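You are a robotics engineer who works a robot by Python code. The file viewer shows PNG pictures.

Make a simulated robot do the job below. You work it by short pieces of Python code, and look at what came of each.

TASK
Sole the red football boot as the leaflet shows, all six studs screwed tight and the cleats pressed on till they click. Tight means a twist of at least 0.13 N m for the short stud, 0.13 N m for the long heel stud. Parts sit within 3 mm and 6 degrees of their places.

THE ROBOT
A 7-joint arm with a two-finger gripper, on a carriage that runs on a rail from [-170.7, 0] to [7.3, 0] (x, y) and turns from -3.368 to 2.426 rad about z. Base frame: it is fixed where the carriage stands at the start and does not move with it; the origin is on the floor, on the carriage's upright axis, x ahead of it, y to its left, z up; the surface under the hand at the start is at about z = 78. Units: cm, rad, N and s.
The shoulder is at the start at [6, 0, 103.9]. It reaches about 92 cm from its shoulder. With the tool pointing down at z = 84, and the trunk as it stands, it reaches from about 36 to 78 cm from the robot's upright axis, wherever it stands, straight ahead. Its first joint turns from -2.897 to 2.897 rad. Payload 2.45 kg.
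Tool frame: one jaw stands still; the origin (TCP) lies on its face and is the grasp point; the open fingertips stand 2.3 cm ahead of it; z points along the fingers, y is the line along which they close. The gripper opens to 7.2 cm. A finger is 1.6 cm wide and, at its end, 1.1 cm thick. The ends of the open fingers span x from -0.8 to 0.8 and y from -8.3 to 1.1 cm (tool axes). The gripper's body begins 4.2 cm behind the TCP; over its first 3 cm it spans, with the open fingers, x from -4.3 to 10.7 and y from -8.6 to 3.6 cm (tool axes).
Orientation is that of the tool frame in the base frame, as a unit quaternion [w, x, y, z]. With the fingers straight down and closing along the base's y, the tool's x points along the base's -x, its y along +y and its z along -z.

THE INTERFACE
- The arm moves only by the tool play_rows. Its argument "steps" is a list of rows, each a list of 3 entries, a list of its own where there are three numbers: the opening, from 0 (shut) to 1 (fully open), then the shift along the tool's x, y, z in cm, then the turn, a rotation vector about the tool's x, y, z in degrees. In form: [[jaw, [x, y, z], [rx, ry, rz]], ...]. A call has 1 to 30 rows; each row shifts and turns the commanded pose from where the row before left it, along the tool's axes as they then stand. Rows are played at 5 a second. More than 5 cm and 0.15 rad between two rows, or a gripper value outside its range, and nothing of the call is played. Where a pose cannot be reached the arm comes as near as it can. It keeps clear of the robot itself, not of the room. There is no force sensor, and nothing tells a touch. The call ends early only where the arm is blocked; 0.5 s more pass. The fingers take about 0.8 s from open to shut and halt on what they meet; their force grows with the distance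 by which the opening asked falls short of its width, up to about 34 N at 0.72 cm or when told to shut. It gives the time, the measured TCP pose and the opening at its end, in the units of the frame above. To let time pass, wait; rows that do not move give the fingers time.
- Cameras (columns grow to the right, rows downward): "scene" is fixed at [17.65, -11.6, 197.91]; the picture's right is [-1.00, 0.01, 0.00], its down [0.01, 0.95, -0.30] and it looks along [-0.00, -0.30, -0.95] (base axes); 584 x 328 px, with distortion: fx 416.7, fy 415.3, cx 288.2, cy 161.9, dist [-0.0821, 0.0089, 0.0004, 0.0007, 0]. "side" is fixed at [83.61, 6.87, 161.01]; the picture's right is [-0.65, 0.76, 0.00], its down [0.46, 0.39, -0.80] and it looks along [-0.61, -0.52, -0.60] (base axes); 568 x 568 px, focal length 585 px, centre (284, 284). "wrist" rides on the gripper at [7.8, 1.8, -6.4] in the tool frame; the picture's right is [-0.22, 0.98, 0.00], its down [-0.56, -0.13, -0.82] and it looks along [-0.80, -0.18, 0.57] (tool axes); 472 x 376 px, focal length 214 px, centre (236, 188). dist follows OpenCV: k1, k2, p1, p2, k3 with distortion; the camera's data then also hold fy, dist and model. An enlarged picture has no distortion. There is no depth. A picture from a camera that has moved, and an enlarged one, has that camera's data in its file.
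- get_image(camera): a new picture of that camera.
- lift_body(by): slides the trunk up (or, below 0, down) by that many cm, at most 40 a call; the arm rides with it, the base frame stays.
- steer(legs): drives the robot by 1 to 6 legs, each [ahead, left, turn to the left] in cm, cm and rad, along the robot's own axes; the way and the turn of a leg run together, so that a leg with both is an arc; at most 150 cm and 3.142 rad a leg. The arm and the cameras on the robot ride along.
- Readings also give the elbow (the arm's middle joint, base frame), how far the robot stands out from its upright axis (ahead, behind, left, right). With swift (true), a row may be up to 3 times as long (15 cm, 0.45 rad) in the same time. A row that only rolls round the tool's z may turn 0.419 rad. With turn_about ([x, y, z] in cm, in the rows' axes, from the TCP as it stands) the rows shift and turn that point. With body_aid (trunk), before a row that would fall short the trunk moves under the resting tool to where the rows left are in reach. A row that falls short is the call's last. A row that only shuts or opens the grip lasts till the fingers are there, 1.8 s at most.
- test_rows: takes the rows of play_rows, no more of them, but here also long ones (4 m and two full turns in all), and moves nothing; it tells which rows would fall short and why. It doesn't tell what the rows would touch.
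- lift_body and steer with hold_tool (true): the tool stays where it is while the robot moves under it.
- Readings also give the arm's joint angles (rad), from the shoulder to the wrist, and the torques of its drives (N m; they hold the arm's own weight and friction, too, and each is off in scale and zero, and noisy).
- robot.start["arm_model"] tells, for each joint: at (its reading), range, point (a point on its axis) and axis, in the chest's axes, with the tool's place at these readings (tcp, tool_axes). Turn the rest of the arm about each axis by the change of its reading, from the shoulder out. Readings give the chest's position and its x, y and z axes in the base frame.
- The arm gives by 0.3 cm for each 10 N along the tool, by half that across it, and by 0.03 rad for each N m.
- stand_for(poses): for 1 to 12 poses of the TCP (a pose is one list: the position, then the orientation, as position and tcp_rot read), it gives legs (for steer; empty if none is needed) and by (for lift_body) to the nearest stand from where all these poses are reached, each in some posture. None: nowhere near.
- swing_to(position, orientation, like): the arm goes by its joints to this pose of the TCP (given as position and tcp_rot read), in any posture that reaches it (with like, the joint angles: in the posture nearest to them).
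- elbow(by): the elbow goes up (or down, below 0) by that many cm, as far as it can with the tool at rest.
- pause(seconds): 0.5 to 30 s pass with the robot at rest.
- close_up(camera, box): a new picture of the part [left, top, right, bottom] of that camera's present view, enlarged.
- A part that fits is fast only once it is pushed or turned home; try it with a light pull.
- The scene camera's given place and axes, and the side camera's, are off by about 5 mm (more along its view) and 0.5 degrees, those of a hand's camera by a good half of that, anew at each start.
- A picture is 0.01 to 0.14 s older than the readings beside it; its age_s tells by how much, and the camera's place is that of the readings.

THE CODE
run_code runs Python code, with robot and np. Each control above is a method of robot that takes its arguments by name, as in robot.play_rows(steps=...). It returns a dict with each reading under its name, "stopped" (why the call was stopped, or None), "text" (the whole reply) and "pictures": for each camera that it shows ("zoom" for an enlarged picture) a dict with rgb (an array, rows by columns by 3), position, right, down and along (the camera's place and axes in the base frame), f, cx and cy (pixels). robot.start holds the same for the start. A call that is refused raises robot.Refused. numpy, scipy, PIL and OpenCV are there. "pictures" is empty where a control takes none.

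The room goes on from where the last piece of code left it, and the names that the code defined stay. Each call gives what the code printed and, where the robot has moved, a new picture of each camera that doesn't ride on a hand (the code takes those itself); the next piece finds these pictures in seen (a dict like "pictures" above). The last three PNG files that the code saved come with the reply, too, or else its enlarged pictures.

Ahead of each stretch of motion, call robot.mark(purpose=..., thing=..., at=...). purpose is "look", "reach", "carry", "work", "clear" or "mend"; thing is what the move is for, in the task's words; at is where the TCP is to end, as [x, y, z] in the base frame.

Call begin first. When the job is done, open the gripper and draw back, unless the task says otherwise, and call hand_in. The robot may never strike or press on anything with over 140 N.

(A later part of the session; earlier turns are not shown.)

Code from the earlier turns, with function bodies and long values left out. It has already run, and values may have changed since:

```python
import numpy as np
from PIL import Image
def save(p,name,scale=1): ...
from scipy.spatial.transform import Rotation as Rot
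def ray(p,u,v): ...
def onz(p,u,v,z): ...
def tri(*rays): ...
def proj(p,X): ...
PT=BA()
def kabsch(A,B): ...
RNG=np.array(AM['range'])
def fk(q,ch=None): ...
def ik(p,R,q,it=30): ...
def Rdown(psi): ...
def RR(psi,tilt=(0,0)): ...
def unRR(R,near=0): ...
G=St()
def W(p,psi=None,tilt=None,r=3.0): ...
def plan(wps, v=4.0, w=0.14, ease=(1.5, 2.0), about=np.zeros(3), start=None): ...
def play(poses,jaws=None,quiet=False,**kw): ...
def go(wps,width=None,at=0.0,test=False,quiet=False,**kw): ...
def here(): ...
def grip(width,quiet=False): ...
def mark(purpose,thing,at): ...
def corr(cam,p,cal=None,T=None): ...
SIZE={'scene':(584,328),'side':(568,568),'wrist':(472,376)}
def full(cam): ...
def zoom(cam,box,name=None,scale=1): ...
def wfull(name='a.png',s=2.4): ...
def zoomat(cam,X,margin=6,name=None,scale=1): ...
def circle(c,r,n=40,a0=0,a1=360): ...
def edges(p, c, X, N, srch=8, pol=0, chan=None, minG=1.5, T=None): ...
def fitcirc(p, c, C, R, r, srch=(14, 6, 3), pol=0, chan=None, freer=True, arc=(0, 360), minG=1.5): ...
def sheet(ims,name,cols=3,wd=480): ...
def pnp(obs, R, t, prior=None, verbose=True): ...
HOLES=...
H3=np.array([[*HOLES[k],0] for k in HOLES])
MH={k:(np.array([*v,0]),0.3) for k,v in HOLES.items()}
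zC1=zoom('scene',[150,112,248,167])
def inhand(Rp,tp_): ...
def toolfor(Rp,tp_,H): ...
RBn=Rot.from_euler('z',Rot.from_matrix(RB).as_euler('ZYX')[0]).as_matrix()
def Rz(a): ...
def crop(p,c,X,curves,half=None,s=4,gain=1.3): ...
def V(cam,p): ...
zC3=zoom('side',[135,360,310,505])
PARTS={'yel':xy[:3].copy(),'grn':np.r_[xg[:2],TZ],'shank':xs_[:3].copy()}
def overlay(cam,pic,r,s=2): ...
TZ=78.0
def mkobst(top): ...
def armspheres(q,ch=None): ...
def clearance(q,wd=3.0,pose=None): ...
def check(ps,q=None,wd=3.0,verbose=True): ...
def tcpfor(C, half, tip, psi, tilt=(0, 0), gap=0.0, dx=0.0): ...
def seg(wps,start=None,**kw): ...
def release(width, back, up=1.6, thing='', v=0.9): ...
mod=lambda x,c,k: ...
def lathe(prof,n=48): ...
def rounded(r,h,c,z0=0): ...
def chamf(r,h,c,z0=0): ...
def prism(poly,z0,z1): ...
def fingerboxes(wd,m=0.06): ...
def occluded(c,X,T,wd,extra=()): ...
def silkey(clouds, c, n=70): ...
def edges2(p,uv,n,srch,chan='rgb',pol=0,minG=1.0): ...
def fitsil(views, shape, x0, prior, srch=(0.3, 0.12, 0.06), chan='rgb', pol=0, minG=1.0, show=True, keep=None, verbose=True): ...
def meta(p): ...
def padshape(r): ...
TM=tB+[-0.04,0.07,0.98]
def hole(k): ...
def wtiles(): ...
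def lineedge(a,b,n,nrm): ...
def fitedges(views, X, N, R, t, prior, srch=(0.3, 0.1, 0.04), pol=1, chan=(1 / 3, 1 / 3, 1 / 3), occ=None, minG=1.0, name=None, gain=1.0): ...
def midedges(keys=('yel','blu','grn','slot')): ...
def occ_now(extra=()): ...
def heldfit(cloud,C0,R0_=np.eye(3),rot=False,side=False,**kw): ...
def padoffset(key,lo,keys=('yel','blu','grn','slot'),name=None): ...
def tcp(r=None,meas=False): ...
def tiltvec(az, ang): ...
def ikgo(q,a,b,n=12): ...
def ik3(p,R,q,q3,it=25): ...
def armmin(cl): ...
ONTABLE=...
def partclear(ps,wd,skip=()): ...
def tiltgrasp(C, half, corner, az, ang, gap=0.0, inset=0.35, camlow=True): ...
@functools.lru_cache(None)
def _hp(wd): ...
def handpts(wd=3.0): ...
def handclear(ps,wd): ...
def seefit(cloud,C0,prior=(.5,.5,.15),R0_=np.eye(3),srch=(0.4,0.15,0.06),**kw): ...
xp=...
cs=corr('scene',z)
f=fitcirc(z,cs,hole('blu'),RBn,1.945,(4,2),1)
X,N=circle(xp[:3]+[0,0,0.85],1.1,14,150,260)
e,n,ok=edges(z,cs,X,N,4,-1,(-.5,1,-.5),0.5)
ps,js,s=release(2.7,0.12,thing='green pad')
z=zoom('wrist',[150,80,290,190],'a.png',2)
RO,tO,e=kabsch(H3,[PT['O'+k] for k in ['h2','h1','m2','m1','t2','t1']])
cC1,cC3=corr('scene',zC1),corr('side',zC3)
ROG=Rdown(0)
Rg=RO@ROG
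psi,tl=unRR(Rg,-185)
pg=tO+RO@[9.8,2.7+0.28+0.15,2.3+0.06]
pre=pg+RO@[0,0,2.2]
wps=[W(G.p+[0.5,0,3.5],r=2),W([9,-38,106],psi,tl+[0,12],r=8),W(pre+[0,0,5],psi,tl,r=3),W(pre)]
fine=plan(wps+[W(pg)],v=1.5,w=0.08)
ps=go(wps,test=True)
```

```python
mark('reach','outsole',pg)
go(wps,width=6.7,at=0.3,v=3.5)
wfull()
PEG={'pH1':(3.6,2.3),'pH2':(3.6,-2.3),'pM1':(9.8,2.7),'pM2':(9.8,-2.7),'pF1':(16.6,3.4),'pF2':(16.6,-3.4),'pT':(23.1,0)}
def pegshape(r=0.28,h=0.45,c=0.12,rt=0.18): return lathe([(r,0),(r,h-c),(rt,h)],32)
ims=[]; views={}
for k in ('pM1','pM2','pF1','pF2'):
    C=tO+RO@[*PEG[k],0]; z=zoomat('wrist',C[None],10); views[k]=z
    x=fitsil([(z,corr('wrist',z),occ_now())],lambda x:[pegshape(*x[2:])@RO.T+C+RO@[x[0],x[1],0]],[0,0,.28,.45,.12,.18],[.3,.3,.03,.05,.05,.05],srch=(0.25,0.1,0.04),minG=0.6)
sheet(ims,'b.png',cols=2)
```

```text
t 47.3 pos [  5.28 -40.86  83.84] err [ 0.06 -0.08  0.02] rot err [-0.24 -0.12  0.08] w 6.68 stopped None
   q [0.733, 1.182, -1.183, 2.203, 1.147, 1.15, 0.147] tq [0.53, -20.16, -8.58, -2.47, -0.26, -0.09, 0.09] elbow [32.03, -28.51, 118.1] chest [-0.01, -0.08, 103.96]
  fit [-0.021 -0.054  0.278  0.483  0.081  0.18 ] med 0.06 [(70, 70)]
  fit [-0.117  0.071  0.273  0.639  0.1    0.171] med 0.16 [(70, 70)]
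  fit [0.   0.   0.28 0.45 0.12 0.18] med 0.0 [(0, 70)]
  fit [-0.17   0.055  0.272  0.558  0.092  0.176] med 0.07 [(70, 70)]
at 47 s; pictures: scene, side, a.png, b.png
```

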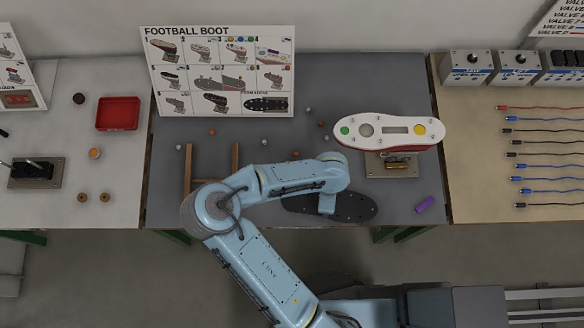

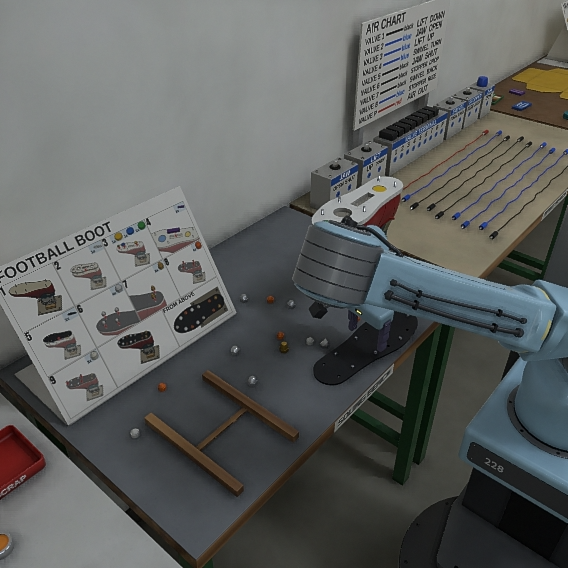

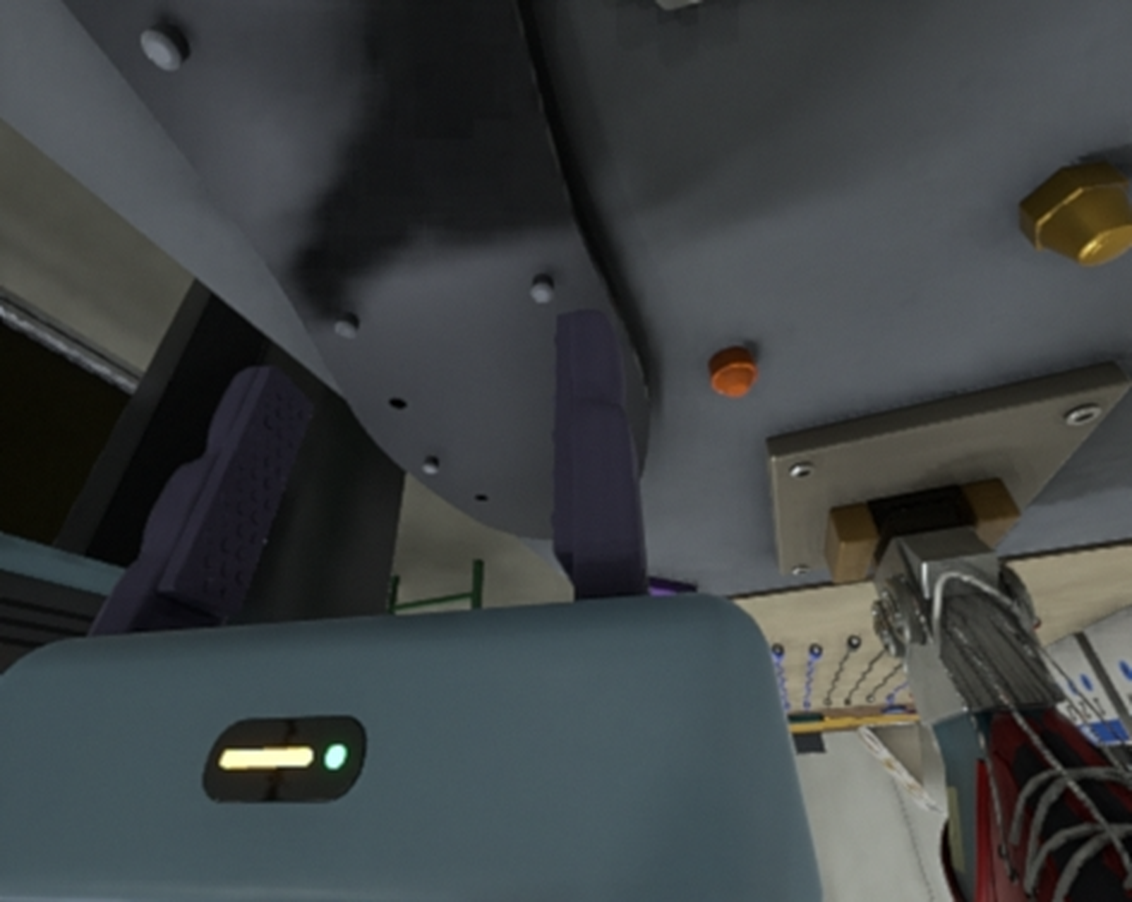

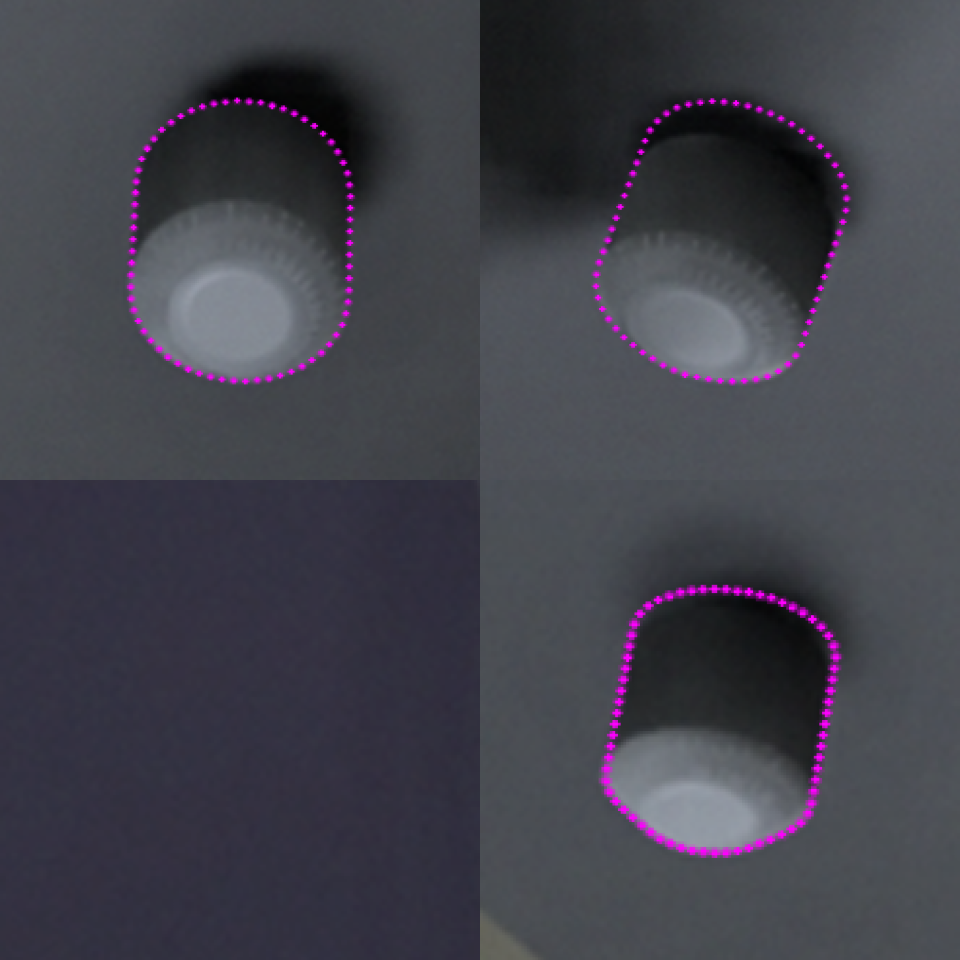

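```python
ZR=0.37
OF={k:(np.array([*v,ZR]),0.275) for k,v in PEG.items()}; OF.update({k:(np.array([*v,0]),0.3) for k,v in HOLES.items()})
def outobs(cam,R,t,keys=None,srch=0.25,minG=0.8,extra=(),s=1):
    ob={}; T=tcp(); wd=G.last['width']; fc=full(cam)
    for k in keys or OF:
        X,r=OF[k]; C=t+R@X; uv=proj(fc,C)[0]
        if (C-fc['position'])@fc['along']<2 or not(6<uv[0]<SIZE[cam][0]-6 and 6<uv[1]<SIZE[cam][1]-6): continue
        if occluded(fc,circle(C,r,8)[0],T,wd,extra).sum()>2: continue
        z=zoomat(cam,circle(C,r+0.3,8)[0],4); c=corr(cam,z); px=c['f']/((C-c['position'])@c['along'])
        f=fitcirc(z,c,C,R,r,[max(2,a*px) for a in (srch,0.08,0.03)],-1 if k in PEG else 1,freer=False,minG=minG)
        if f is None: continue
        Xc=circle([0,0,0],r,24)[0]@R.T+f[0]; ims.append(crop(z,c,Xc,[Xc],s=3 if cam=='wrist' else 6,gain=1.8))
        print(' ',cam,k,R.T@(f[0]-C),round(f[2],2),f[3])
        if f[3]>=26 and f[2]<0.6: ob[k]=(c,X,proj(c,f[0])[0],(1.0 if cam=='wrist' else 0.35))
    return ob
ims=[]; ob=outobs('wrist',RO,tO); sheet(ims,'a.png',cols=4,wd=300)
for zr in (0.33,0.37,0.41):
    Rw,tw=pnp([(c,np.r_[X[:2],zr if k in PEG else 0],uv,s) for k,(c,X,uv,s) in ob.items()],RO,tO,prior=np.array([.3,.3,.3,.01,.01,.01]))
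    p,R=tcp(); print(zr,'tcp in sole',Rw.T@(p-tw),np.degrees(Rot.from_matrix(Rw.T@R@ROG.T).as_rotvec()))
```

```text
wrist pH2 [ 0.024 -0.079 -0.   ] 0.48 48
  wrist pM1 [ 0.002 -0.065  0.   ] 0.27 48
  wrist pM2 [ 0.012 -0.054 -0.   ] 0.3 48
  wrist pF2 [-0.038 -0.023  0.   ] 0.31 48
  wrist midFar [-0.048 -0.01  -0.   ] 0.1 48
  wrist toeFar [-0.14   0.015 -0.   ] 0.31 48
pnp res [-0.1  0.3  0.3 -0.1  0.4 -1.5  0.4 -2.8 -0.8  2.3 -0.3  1.  -0.   0.3  0.3 -0.4 -0.7  0.1]
0.33 tcp in sole [9.749 3.21  4.54 ] [-0.005 -0.401 -0.001]
pnp res [-0.1  0.2  0.2 -0.1  0.1 -0.8  0.2 -1.3 -0.4  1.1 -0.2  0.7 -0.   0.3  0.1 -0.2 -0.6  0.1]
0.37 tcp in sole [9.759 3.203 4.579] [ 0.092 -0.275 -0.014]
pnp res [-0.   0.1  0.1  0.  -0.1 -0.1  0.1  0.  -0.1 -0.2 -0.   0.2 -0.   0.3 -0.1 -0.1 -0.4  0.2]
0.41 tcp in sole [9.768 3.198 4.619] [ 0.176 -0.157 -0.026]
at 47 s; pictures: a.png
```

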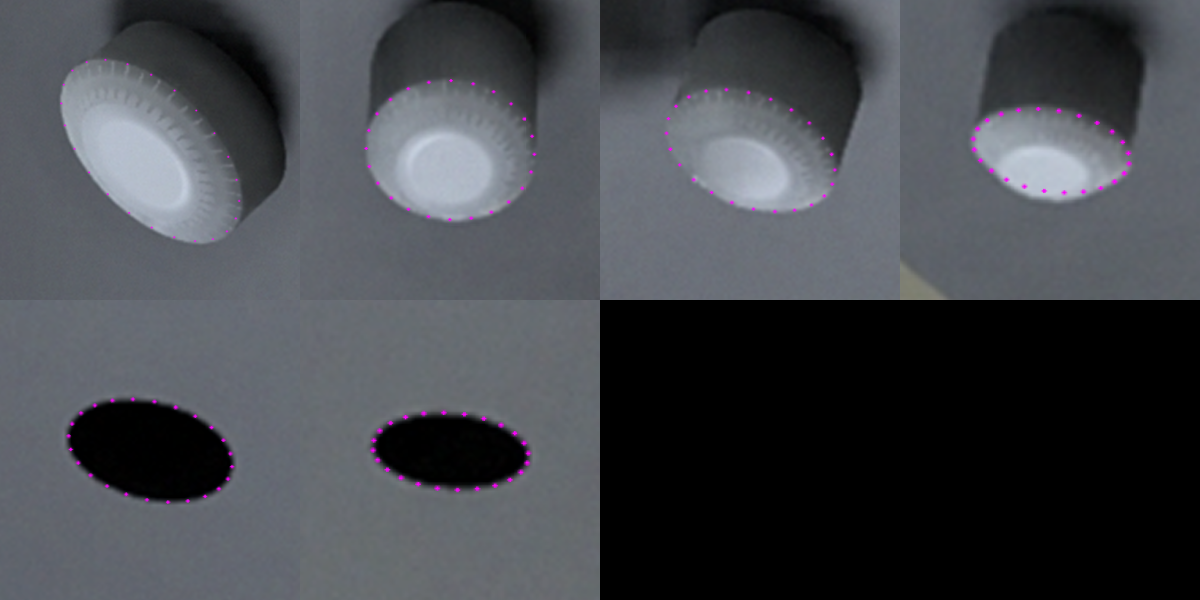

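```python
ZR=0.41; OF.update({k:(np.array([*v,ZR]),0.275) for k,v in PEG.items()})
d=Rw@(np.array([9.8,3.05,2.34])-Rw.T@(p-tw))
go([W(G.p+d*[1,1,0.5],r=0.5),W(G.p+d)],v=0.9,quiet=True)
grip(0)
mark('carry','outsole',[40.3,-41.5,82.3])
go([W(G.p+[0,0,2.0])],v=0.8)
def outpose(R,t,cam='wrist',keys=None,srch=0.3,name='b.png',prior=(.3,.3,.3,.05,.05,.05)):
    global ims
    ims=[]; ob=outobs(cam,R,t,keys,srch)
    if name and ims: sheet(ims,name,cols=4,wd=300)
    Rw,tw=pnp(list(ob.values()),R,t,prior=np.array(prior))
    p,R=tcp(); print('tcp in sole',Rw.T@(p-tw),np.degrees(Rot.from_matrix(Rw.T@R@ROG.T).as_rotvec())); return Rw,tw
wfull()
p,R=tcp(); Rh=R@ROG.T; th=p-Rh@[9.8,2.92,2.34]
Rh,th=outpose(Rh,th)
```

```text
t 49.7 pos [  5.18 -40.74  81.56] err [ 0.08 -0.06  0.02] rot err [ 0.11 -0.04 -0.04] w 5.83 stopped None
   q [0.749, 1.234, -1.148, 2.199, 1.211, 1.152, 0.115] tq [0.62, -20.1, -8.5, -1.93, -0.1, -0.13, 0.05] elbow [31.9, -28.96, 115.98] chest [-0.07, -0.01, 103.93]
t 51.0 pos [  5.07 -40.95  83.32] err [-0.03 -0.27 -0.22] rot err [ 0.11 -0.04 -0.04] w 5.83 stopped None
   q [0.742, 1.196, -1.178, 2.203, 1.157, 1.155, 0.134] tq [0.69, -20.44, -9.16, -2.18, -0.31, -0.13, 0.12] elbow [31.8, -28.5, 117.64] chest [-0.07, -0.01, 103.93]
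  wrist pH2 [ 0.007  0.016 -0.   ] 0.47 48
  wrist pF2 [-0.079  0.014 -0.   ] 0.55 48
  wrist midFar [-0.044  0.013 -0.   ] 0.11 48
  wrist toeFar [-0.111  0.009 -0.   ] 0.28 48
pnp res [-0.   0.   0.1 -0.  -0.  -0.  -0.1  0.  -0.1 -0.1  0.  -0.  -0.1 -0.1]
tcp in sole [9.77 2.93 2.37] [ 0.022 -0.164  0.17 ]
at 51 s; pictures: scene, side, a.png, b.png
```

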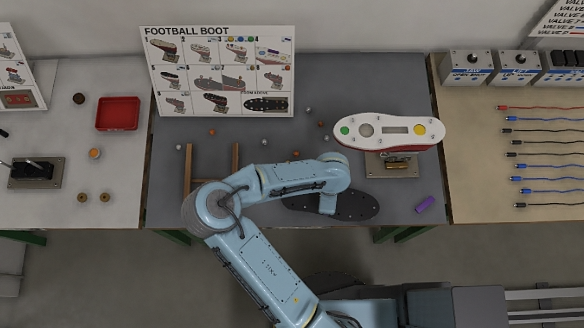

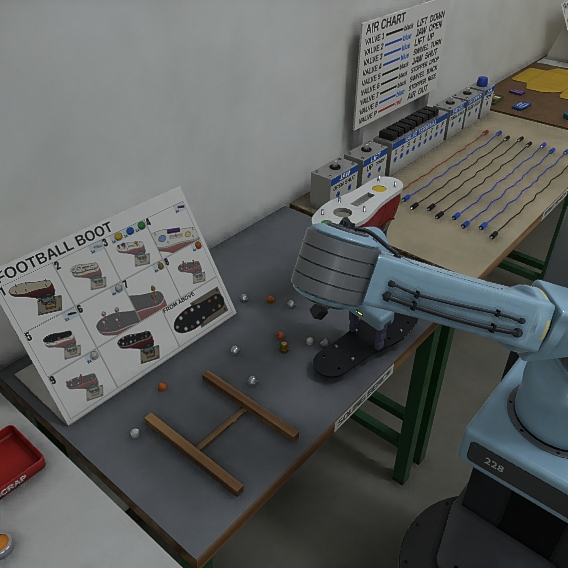

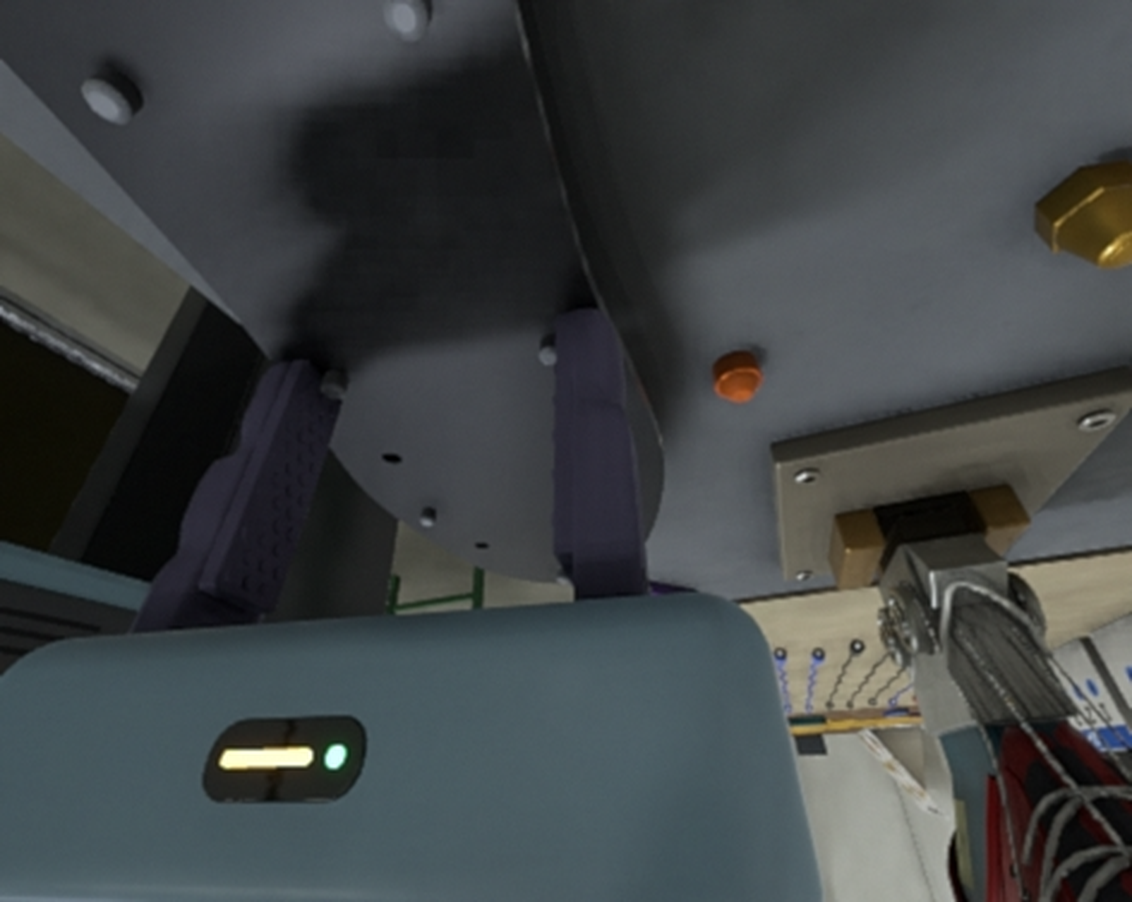

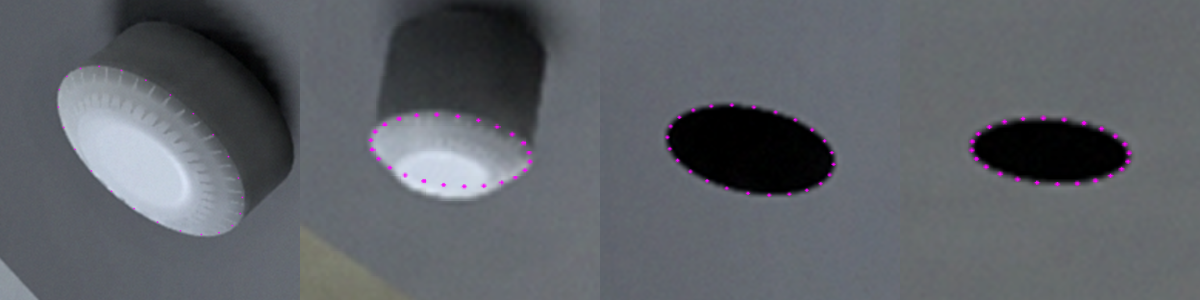

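```python
HO=inhand(Rh,th)
pt,Rt=toolfor(Rz(180),np.array([49.6,-39.5,79.9]),HO); psi,tl=unRR(Rt,-185); print(pt,psi,tl)
wps=[W(G.p+[3,0,2.5],r=4),W(pt+[-6,0,3.5],psi,tl,r=5),W(pt+[0,0,2.0],r=1.5),W(pt+[0,0,0.35])]
fine=plan(wps,v=1.5,w=0.08); check(fine,wd=5.8)
go(wps,v=3.0,ease=(3,4))
p,R=tcp(); Rh,th=outpose(R@HO[0],p+R@HO[1],name=None)
ims=[]; ob=outobs('side',Rh,th); ob2=outobs('scene',Rh,th); sheet(ims,'b.png',cols=7,wd=200)
z=zoom('side',[150,370,330,550],'a.png',1.6)
```

```text
[ 39.83 -42.43  82.27] -179.830297080657 [-0.022  0.164]
27 rows {'upper': (33.4, 0), 'elbow': (31.4, 0), 'fore': (3.4, 0), 'wrist': (2.3, 0), 'flange': (4.1, 0), 'body': (5.4, 1), 'fing': (9.3, 0)} 
   q end [ 0.225  1.316 -1.184  1.696  0.953  1.377  0.924] lim margin [2.14 0.74 1.34 0.36 1.72 1.47 2.08]
t 54.5 pos [ 39.86 -42.55  82.42] err [ 0.03 -0.12 -0.2 ] rot err [-0.21 -0.05 -0.05] w 5.83 stopped None
   q [0.229, 1.318, -1.18, 1.693, 0.96, 1.37, 0.927] tq [0.21, -25.44, -10.19, -2.85, -0.06, -0.02, 0.0] elbow [43.73, -12.35, 112.71] chest [-0.07, -0.01, 103.9]
  wrist pH2 [-0.001  0.001  0.   ] 0.7 48
  wrist pF2 [-0.004  0.001  0.   ] 0.36 47
  wrist midFar [ 0.005 -0.003  0.   ] 0.12 48
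  wrist toeFar [ 0.011 -0.003 -0.   ] 0.09 48
pnp res [-0.   0.1  0.  -0.  -0.  -0.1 -0.   0.1  0.  -0.1  0.   0. ]
tcp in sole [9.761 2.96  2.34 ] [-0.364 -0.14   0.12 ]
  side pH1 [-0.09  -0.074 -0.   ] 0.08 48
  side pH2 [-0.074 -0.051 -0.   ] 0.11 48
  side pF2 [-0.093 -0.035  0.   ] 0.14 48
  side heelFar [-0.062 -0.045  0.   ] 0.18 48
  side heelNear [-0.078 -0.068 -0.   ] 0.22 48
  side midFar [-0.086 -0.032  0.   ] 0.08 48
  scene pF1 [ 0.024 -0.025 -0.   ] 0.17 48
  scene pF2 [0.023 0.008 0.   ] 0.25 48
  scene pT [ 0.012 -0.012 -0.   ] 0.17 48
  scene heelFar [-0.18   0.062  0.   ] 0.42 14
  scene midFar [0.012 0.013 0.   ] 0.1 48
  scene midNear [0.018 0.005 0.   ] 0.1 48
  scene toeFar [ 0.017  0.013 -0.   ] 0.17 48
  scene toeNear [0.008 0.002 0.   ] 0.12 48
at 55 s; pictures: scene, side, b.png, a.png
```

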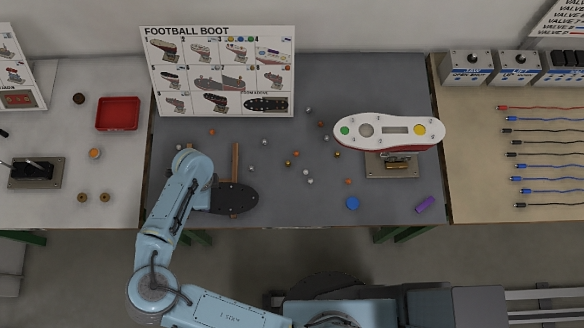

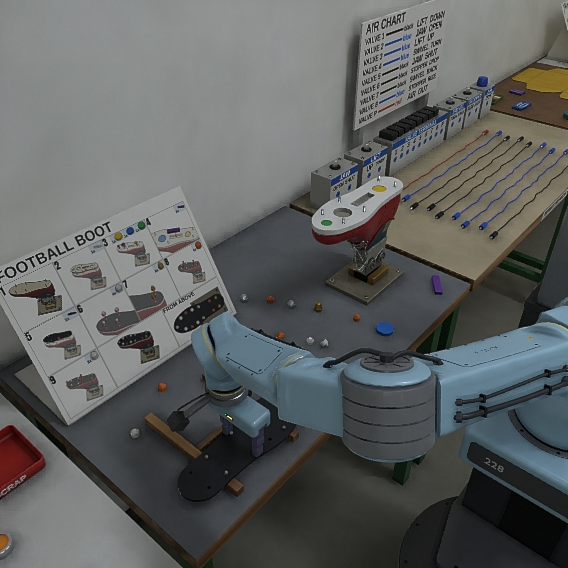

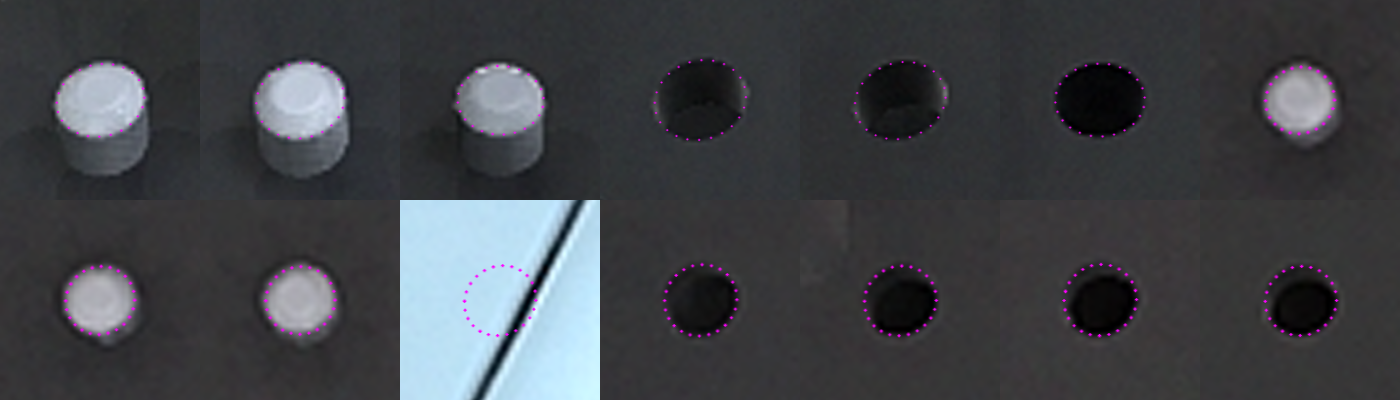

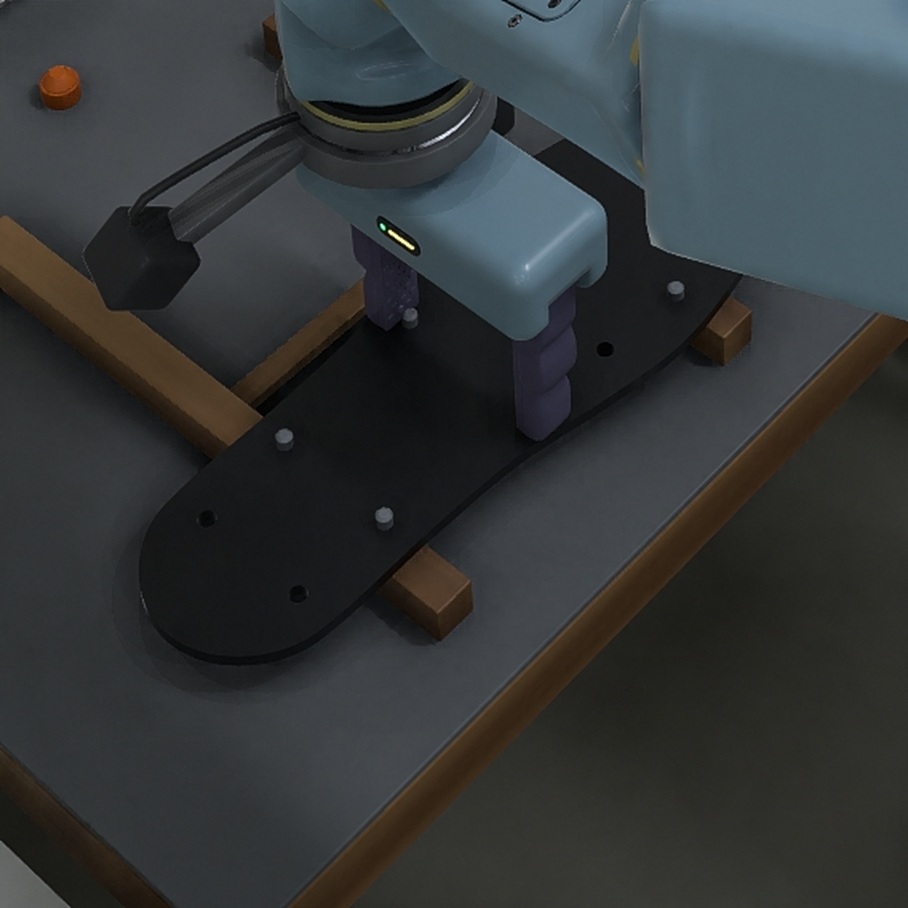

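```python
ims=[]
X=onz(corr('scene',seen['scene']),352,202,78.9)
vb=[V(cam,zoomat(cam,X[None],25)) for cam in ('scene','side')]
xb=fitsil(vb,lambda x:[padshape(x[3])+x[:3]],[X[0],X[1],TZ,1.9],[1,1,.2,.05],srch=(0.4,0.15,0.06)); sheet(ims,'b.png',cols=2)
PARTS['blu']=np.r_[xb[:2],TZ]; ONTABLE.pop('grn')
go([W(G.p+[0,0,-0.33])],v=0.3,quiet=True)
ps,js,s=release(6.7,0.15,thing='outsole'); play(ps,js,quiet=True)
ORACK=here()
pg=tcpfor(PARTS['blu'],1.9,0.43,-180,gap=0.25)
wps=[W(G.p+[0,0,4],r=2),W(pg+[6,0,6],-180,(0,0),r=5),W(pg+[0,0,3.5],r=1.5),W(pg+[0,0,1.5])]
fine=plan(wps+[W(pg)],v=1.5,w=0.08); check(fine,wd=4.7); partclear(fine,4.7)
mark('reach','blue pad',pg)
go(wps,width=4.7,at=0.35,v=3.8)
ims=[]; xb=seefit(padshape(1.9),PARTS['blu']); sheet(ims,'a.png',cols=1,wd=600)
```

```text
fit [ -2.209 -37.953  78.05    1.887] med 0.24 [(70, 70), (70, 70)]
35 rows {'upper': (26.3, 34), 'elbow': (22.4, 34), 'fore': (1.3, 31), 'wrist': (0.1, 34), 'flange': (2.1, 31), 'body': (2.6, 30), 'fing': (4.2, 34)} 
   q end [ 1.001  1.181 -1.066  2.178  1.201  1.109 -0.213] lim margin [1.86 0.75 1.35 0.35 1.66 1.46 2.07]
   parts {'o3': 2.4}
t 59.5 pos [ -2.18 -40.16  82.19] err [ 0.03 -0.06 -0.04] rot err [-0.    0.11 -0.11] w 4.73 stopped None
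   q [0.99, 1.161, -1.093, 2.182, 1.162, 1.122, -0.197] tq [0.05, -20.39, -8.28, -2.18, -0.14, -0.16, 0.13] elbow [24.21, -33.51, 118.91] chest [-0.07, -0.01, 103.94]
  fit [ -2.138 -37.914  78.086] med 0.11 [(65, 70)]
at 60 s; pictures: scene, side, b.png, a.png
```

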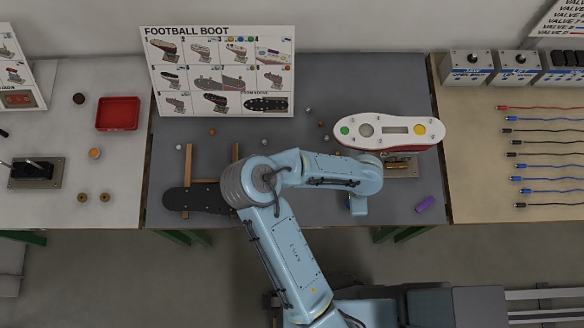

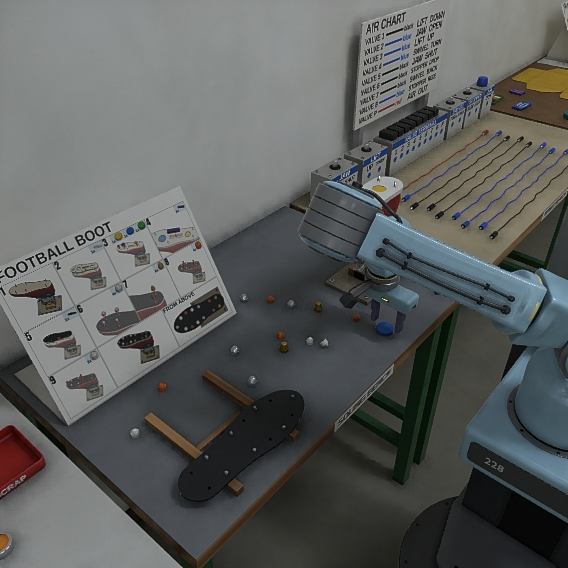

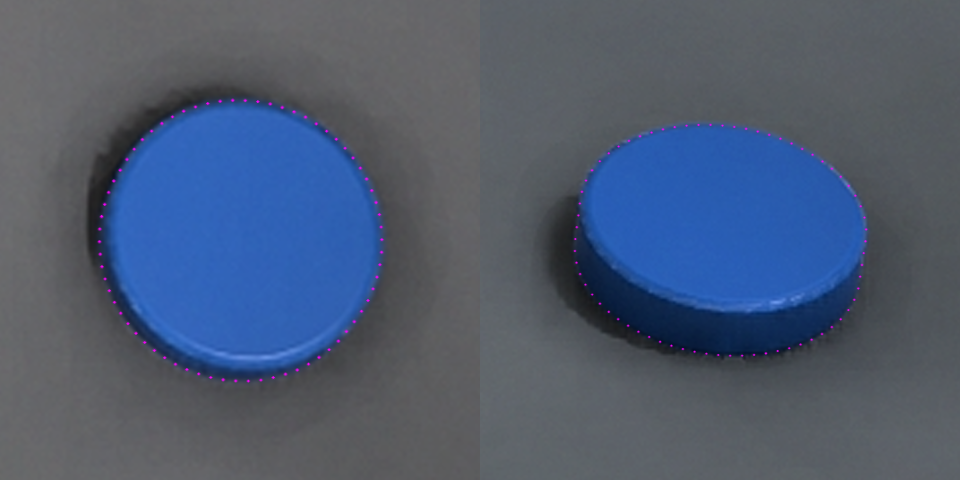

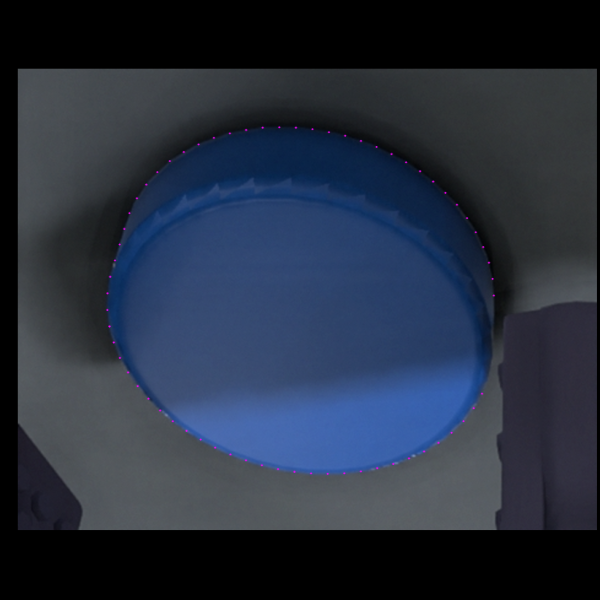

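```python
print(clearance(np.array(G.last['joint angles'])))
z=zoom('scene',[310,125,420,190]); im=overlay('scene',z,G.last); Image.fromarray(im).save('a.png'); save(z,'b.png',2)
z=zoom('side',[320,175,430,285],'c.png',2)
p,R,pts,axs=fk(np.array(G.last['joint angles'])); print(pts[5],axs[5],axs[4])
```

```text
{'upper': np.float64(26.91667058330319), 'elbow': np.float64(23.113844900262915), 'fore': np.float64(1.3017781161202269), 'wrist': np.float64(0.0332206220836202), 'flange': np.float64(2.1017781161202267), 'body': np.float64(3.3237319292081464), 'fing': np.float64(4.4703084658714545)}
[ -2.271 -40.124 100.18 ] [-0.173 -0.848 -0.5  ] [-0.814 -0.084 -0.574]
at 60 s; pictures: a.png, b.png, c.png
```

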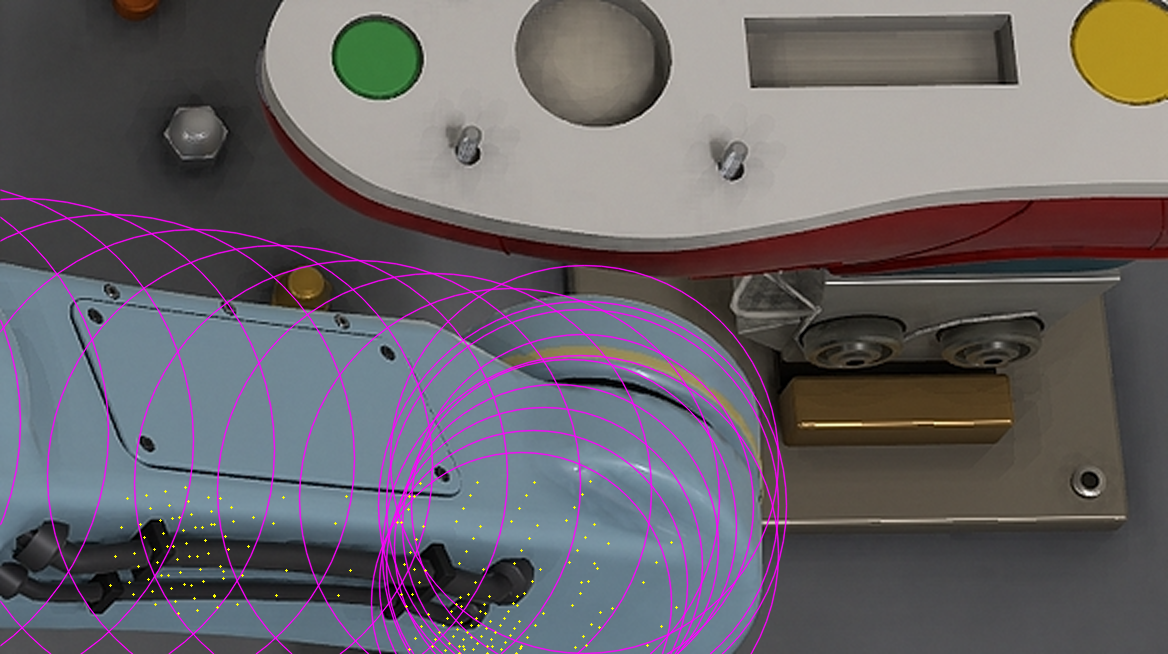

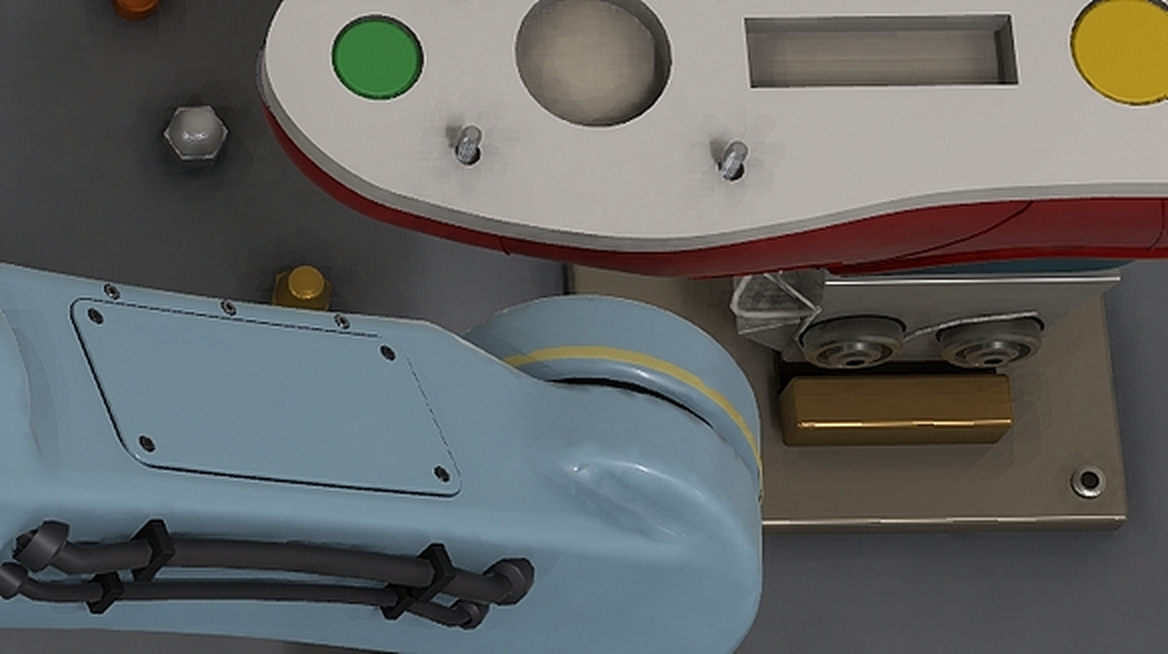

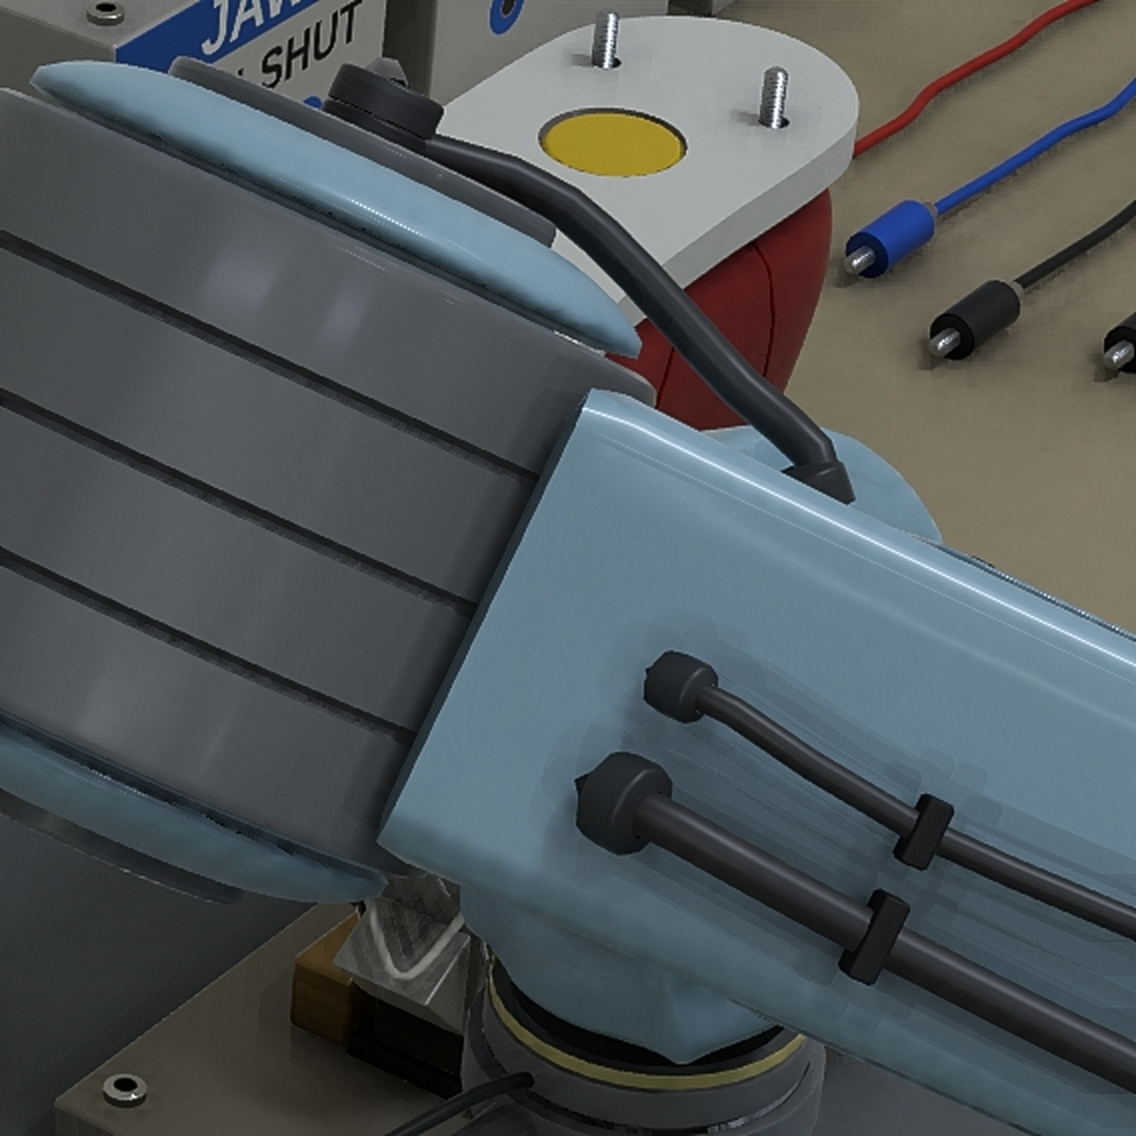

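```python
def safe(wps,wd=None,arm=1.0,body=1.0,skip=(),about=np.zeros(3),verbose=True):
    wd=wd or G.last['width']; fine=plan(wps,v=1.5,w=0.08,ease=(0,0),about=about); q=np.array(G.last['joint angles']); worst={};Q=[]
    for i,(p,psi,t) in enumerate(fine):
        q=ik(p,RR(psi,t),q); Q.append(q)
        for k,v in clearance(q,wd).items():
            if v<worst.get(k,(99,))[0]: worst[k]=(round(float(v),1),i)
    Q=np.array(Q); lim=np.minimum(Q-RNG[:,0],RNG[:,1]-Q).min(0)
    if verbose: print('  n',len(fine),{k:v for k,v in worst.items() if v[0]<6},'q',np.round(q,2),'lim',np.round(lim,2)); partclear(fine,wd,skip)
    if min(v[0] for k,v in worst.items() if k not in('fing','body'))<arm or worst['body'][0]<body or lim.min()<0.03: raise RuntimeError('too close')
    return q
tgt=tcpfor(xb,1.9,0.43,-180,gap=0.12)
go([W(tgt+(G.p-tgt)*[0,0,0.5],r=0.4),W(tgt)],v=0.9,quiet=True)
grip(3.35)
ph=tcpfor(hole('blu')+[0,0,0.45],1.86,0.43,-180)
mark('carry','blue pad',ph-[0,0,0.85])
wps=[W(G.p+[0,1.0,2.5],r=1.5),W([G.p[0],G.p[1]+2,ph[2]+5],r=7),W(ph+[0,0,4],r=3),W(ph)]
safe(wps,arm=0.0)
go(wps,v=3.5,ease=(2,3))
ims=[]; p,R=tcp()
xp=heldfit(padshape(1.9),p+R@[0,-1.86,2.73]); sheet(ims,'b.png',cols=1,wd=600)
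lo=R.T@(xp-p); print('pad in tool',lo)
z=zoomat('wrist',np.vstack([padshape(1.9)+xp[:3],circle(hole('blu'),2.2)[0]]),5); c=corr('wrist',z)
X,N=midedges(('blu','slot')); X2,N2=circle(MH['grn'][0],1.145,24,120,240)
wt=wtiles()
Rm,tm=fitedges(wt,X,N,RBn,TM,[.3,.3,.3,.003,.003,.003],occ=occ_now([(lo+[-1.9,-1.9,-1],lo+[1.6,1.9,-0.1])]),name='a.png')
print(tm,'pad-hole',Rm.T@(xp[:3]-tm)-MH['blu'][0], xp-hole('blu'))
```

```text
t 61.2 pos [ -2.07 -40.04  80.65] err [ 0.07 -0.11 -0.17] rot err [-0.    0.11 -0.23] w 3.66 stopped None
   q [0.995, 1.187, -1.068, 2.182, 1.208, 1.114, -0.215] tq [0.35, -20.49, -8.18, -2.01, -0.22, -0.11, 0.12] elbow [24.27, -34.14, 117.41] chest [-0.07, -0.01, 103.94]
  n 30 {'fore': (2.1, 0), 'wrist': (0.8, 0), 'flange': (2.9, 0), 'body': (3.8, 1), 'fing': (0.5, 29)} q [ 1.03  0.93 -1.31  1.57  0.43  1.63  0.21] lim [1.83 0.91 1.02 0.33 1.69 1.18 2.78]
   parts {}
t 64.7 pos [ -3.04 -53.32 104.64] err [-0.   -0.05 -0.19] rot err [-0.    0.11 -0.23] w 3.66 stopped None
   q [1.035, 0.93, -1.307, 1.569, 0.428, 1.625, 0.215] tq [0.02, -22.13, -8.52, -6.25, -0.16, -0.07, 0.11] elbow [19.5, -30.64, 127.19] chest [-0.05, -0.01, 103.82]
  fit [ -3.208 -51.347 102.091] med 0.42 [(46, 70)]
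pad in tool [-0.176 -1.923  2.736]
  edges [-0.034  0.101  0.074] [ 0.019  0.028 -0.083] med 0.08 39
[-19.569 -51.313 101.729] pad-hole [-0.139 -0.034  0.371] [-0.172  0.061  0.443]
at 65 s; pictures: scene, side, b.png, a.png
```

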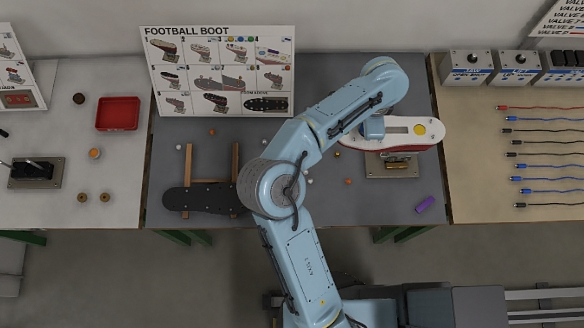

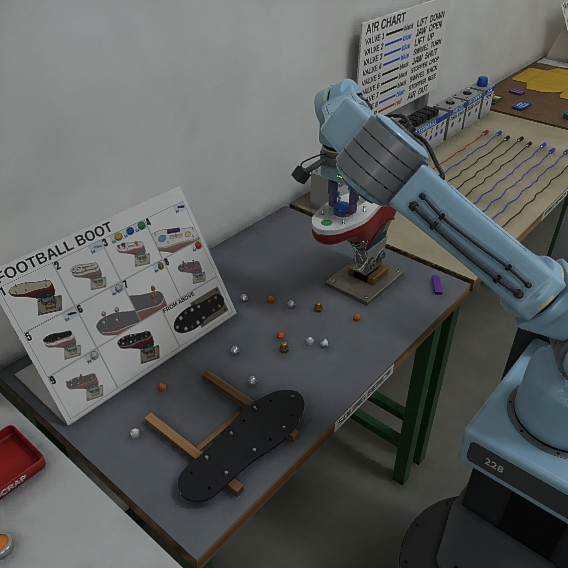

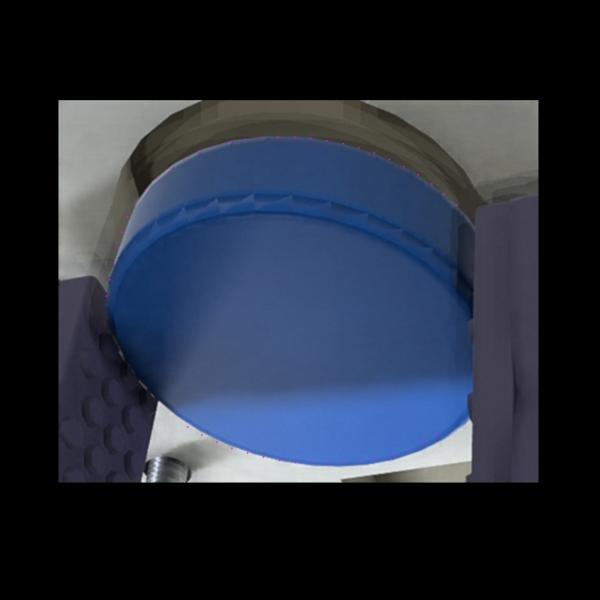

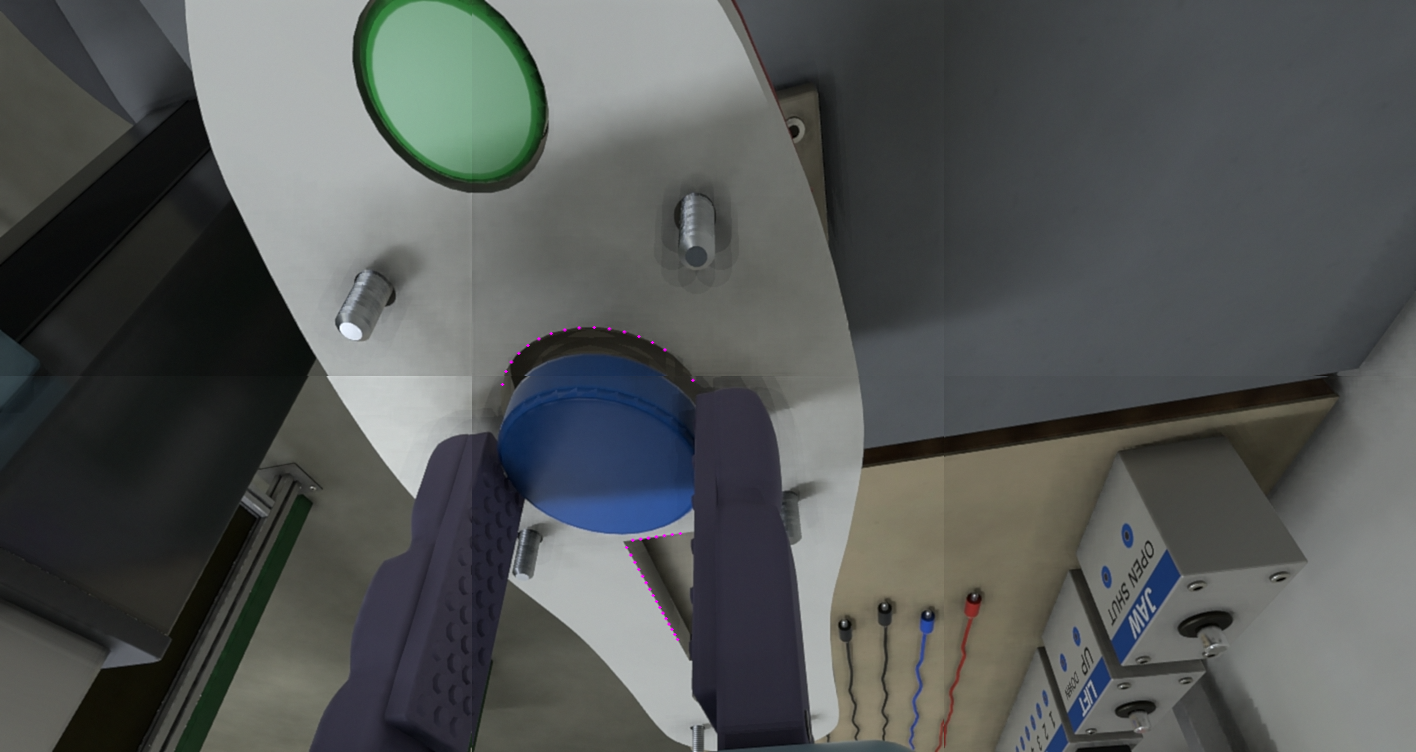

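```python
ims=[]
zs=zoomat('side',padshape(1.9)+xp[:3],5,name='a.png',scale=1.6)
sh=lambda x:[padshape(1.9)@Rot.from_rotvec(x[3:]).as_matrix().T+x[:3]]
x1=fitsil([(z,c,occ_now())],sh,[*(p+R@[0,-1.86,2.73]),0,0,0],[.3,.3,.3,.1,.1,.001],srch=(0.2,0.1,0.05,0.03))
x2=fitsil([(z,c,occ_now()),(zs,corr('side',zs),occ_now())],sh,x1,[.3,.3,.3,.1,.1,.001],srch=(0.2,0.1,0.05))
for x in (x1,x2): print(R.T@(x[:3]-p),np.degrees(x[3:]),'pad-hole',Rm.T@(x[:3]-tm)-MH['blu'][0])
sheet(ims,'b.png',cols=3,wd=520)
```

```text
fit [ -3.131 -51.444 102.201  -0.057   0.006  -0.   ] med 0.05 [(47, 70)]
  fit [ -3.142 -51.438 102.186  -0.052   0.008   0.   ] med 0.24 [(46, 70), (45, 70)]
[-0.099 -1.825  2.625] [-3.28   0.363 -0.   ] pad-hole [-0.062 -0.132  0.481]
[-0.11  -1.831  2.641] [-2.997  0.482  0.   ] pad-hole [-0.073 -0.125  0.465]
at 65 s; pictures: a.png, b.png
```

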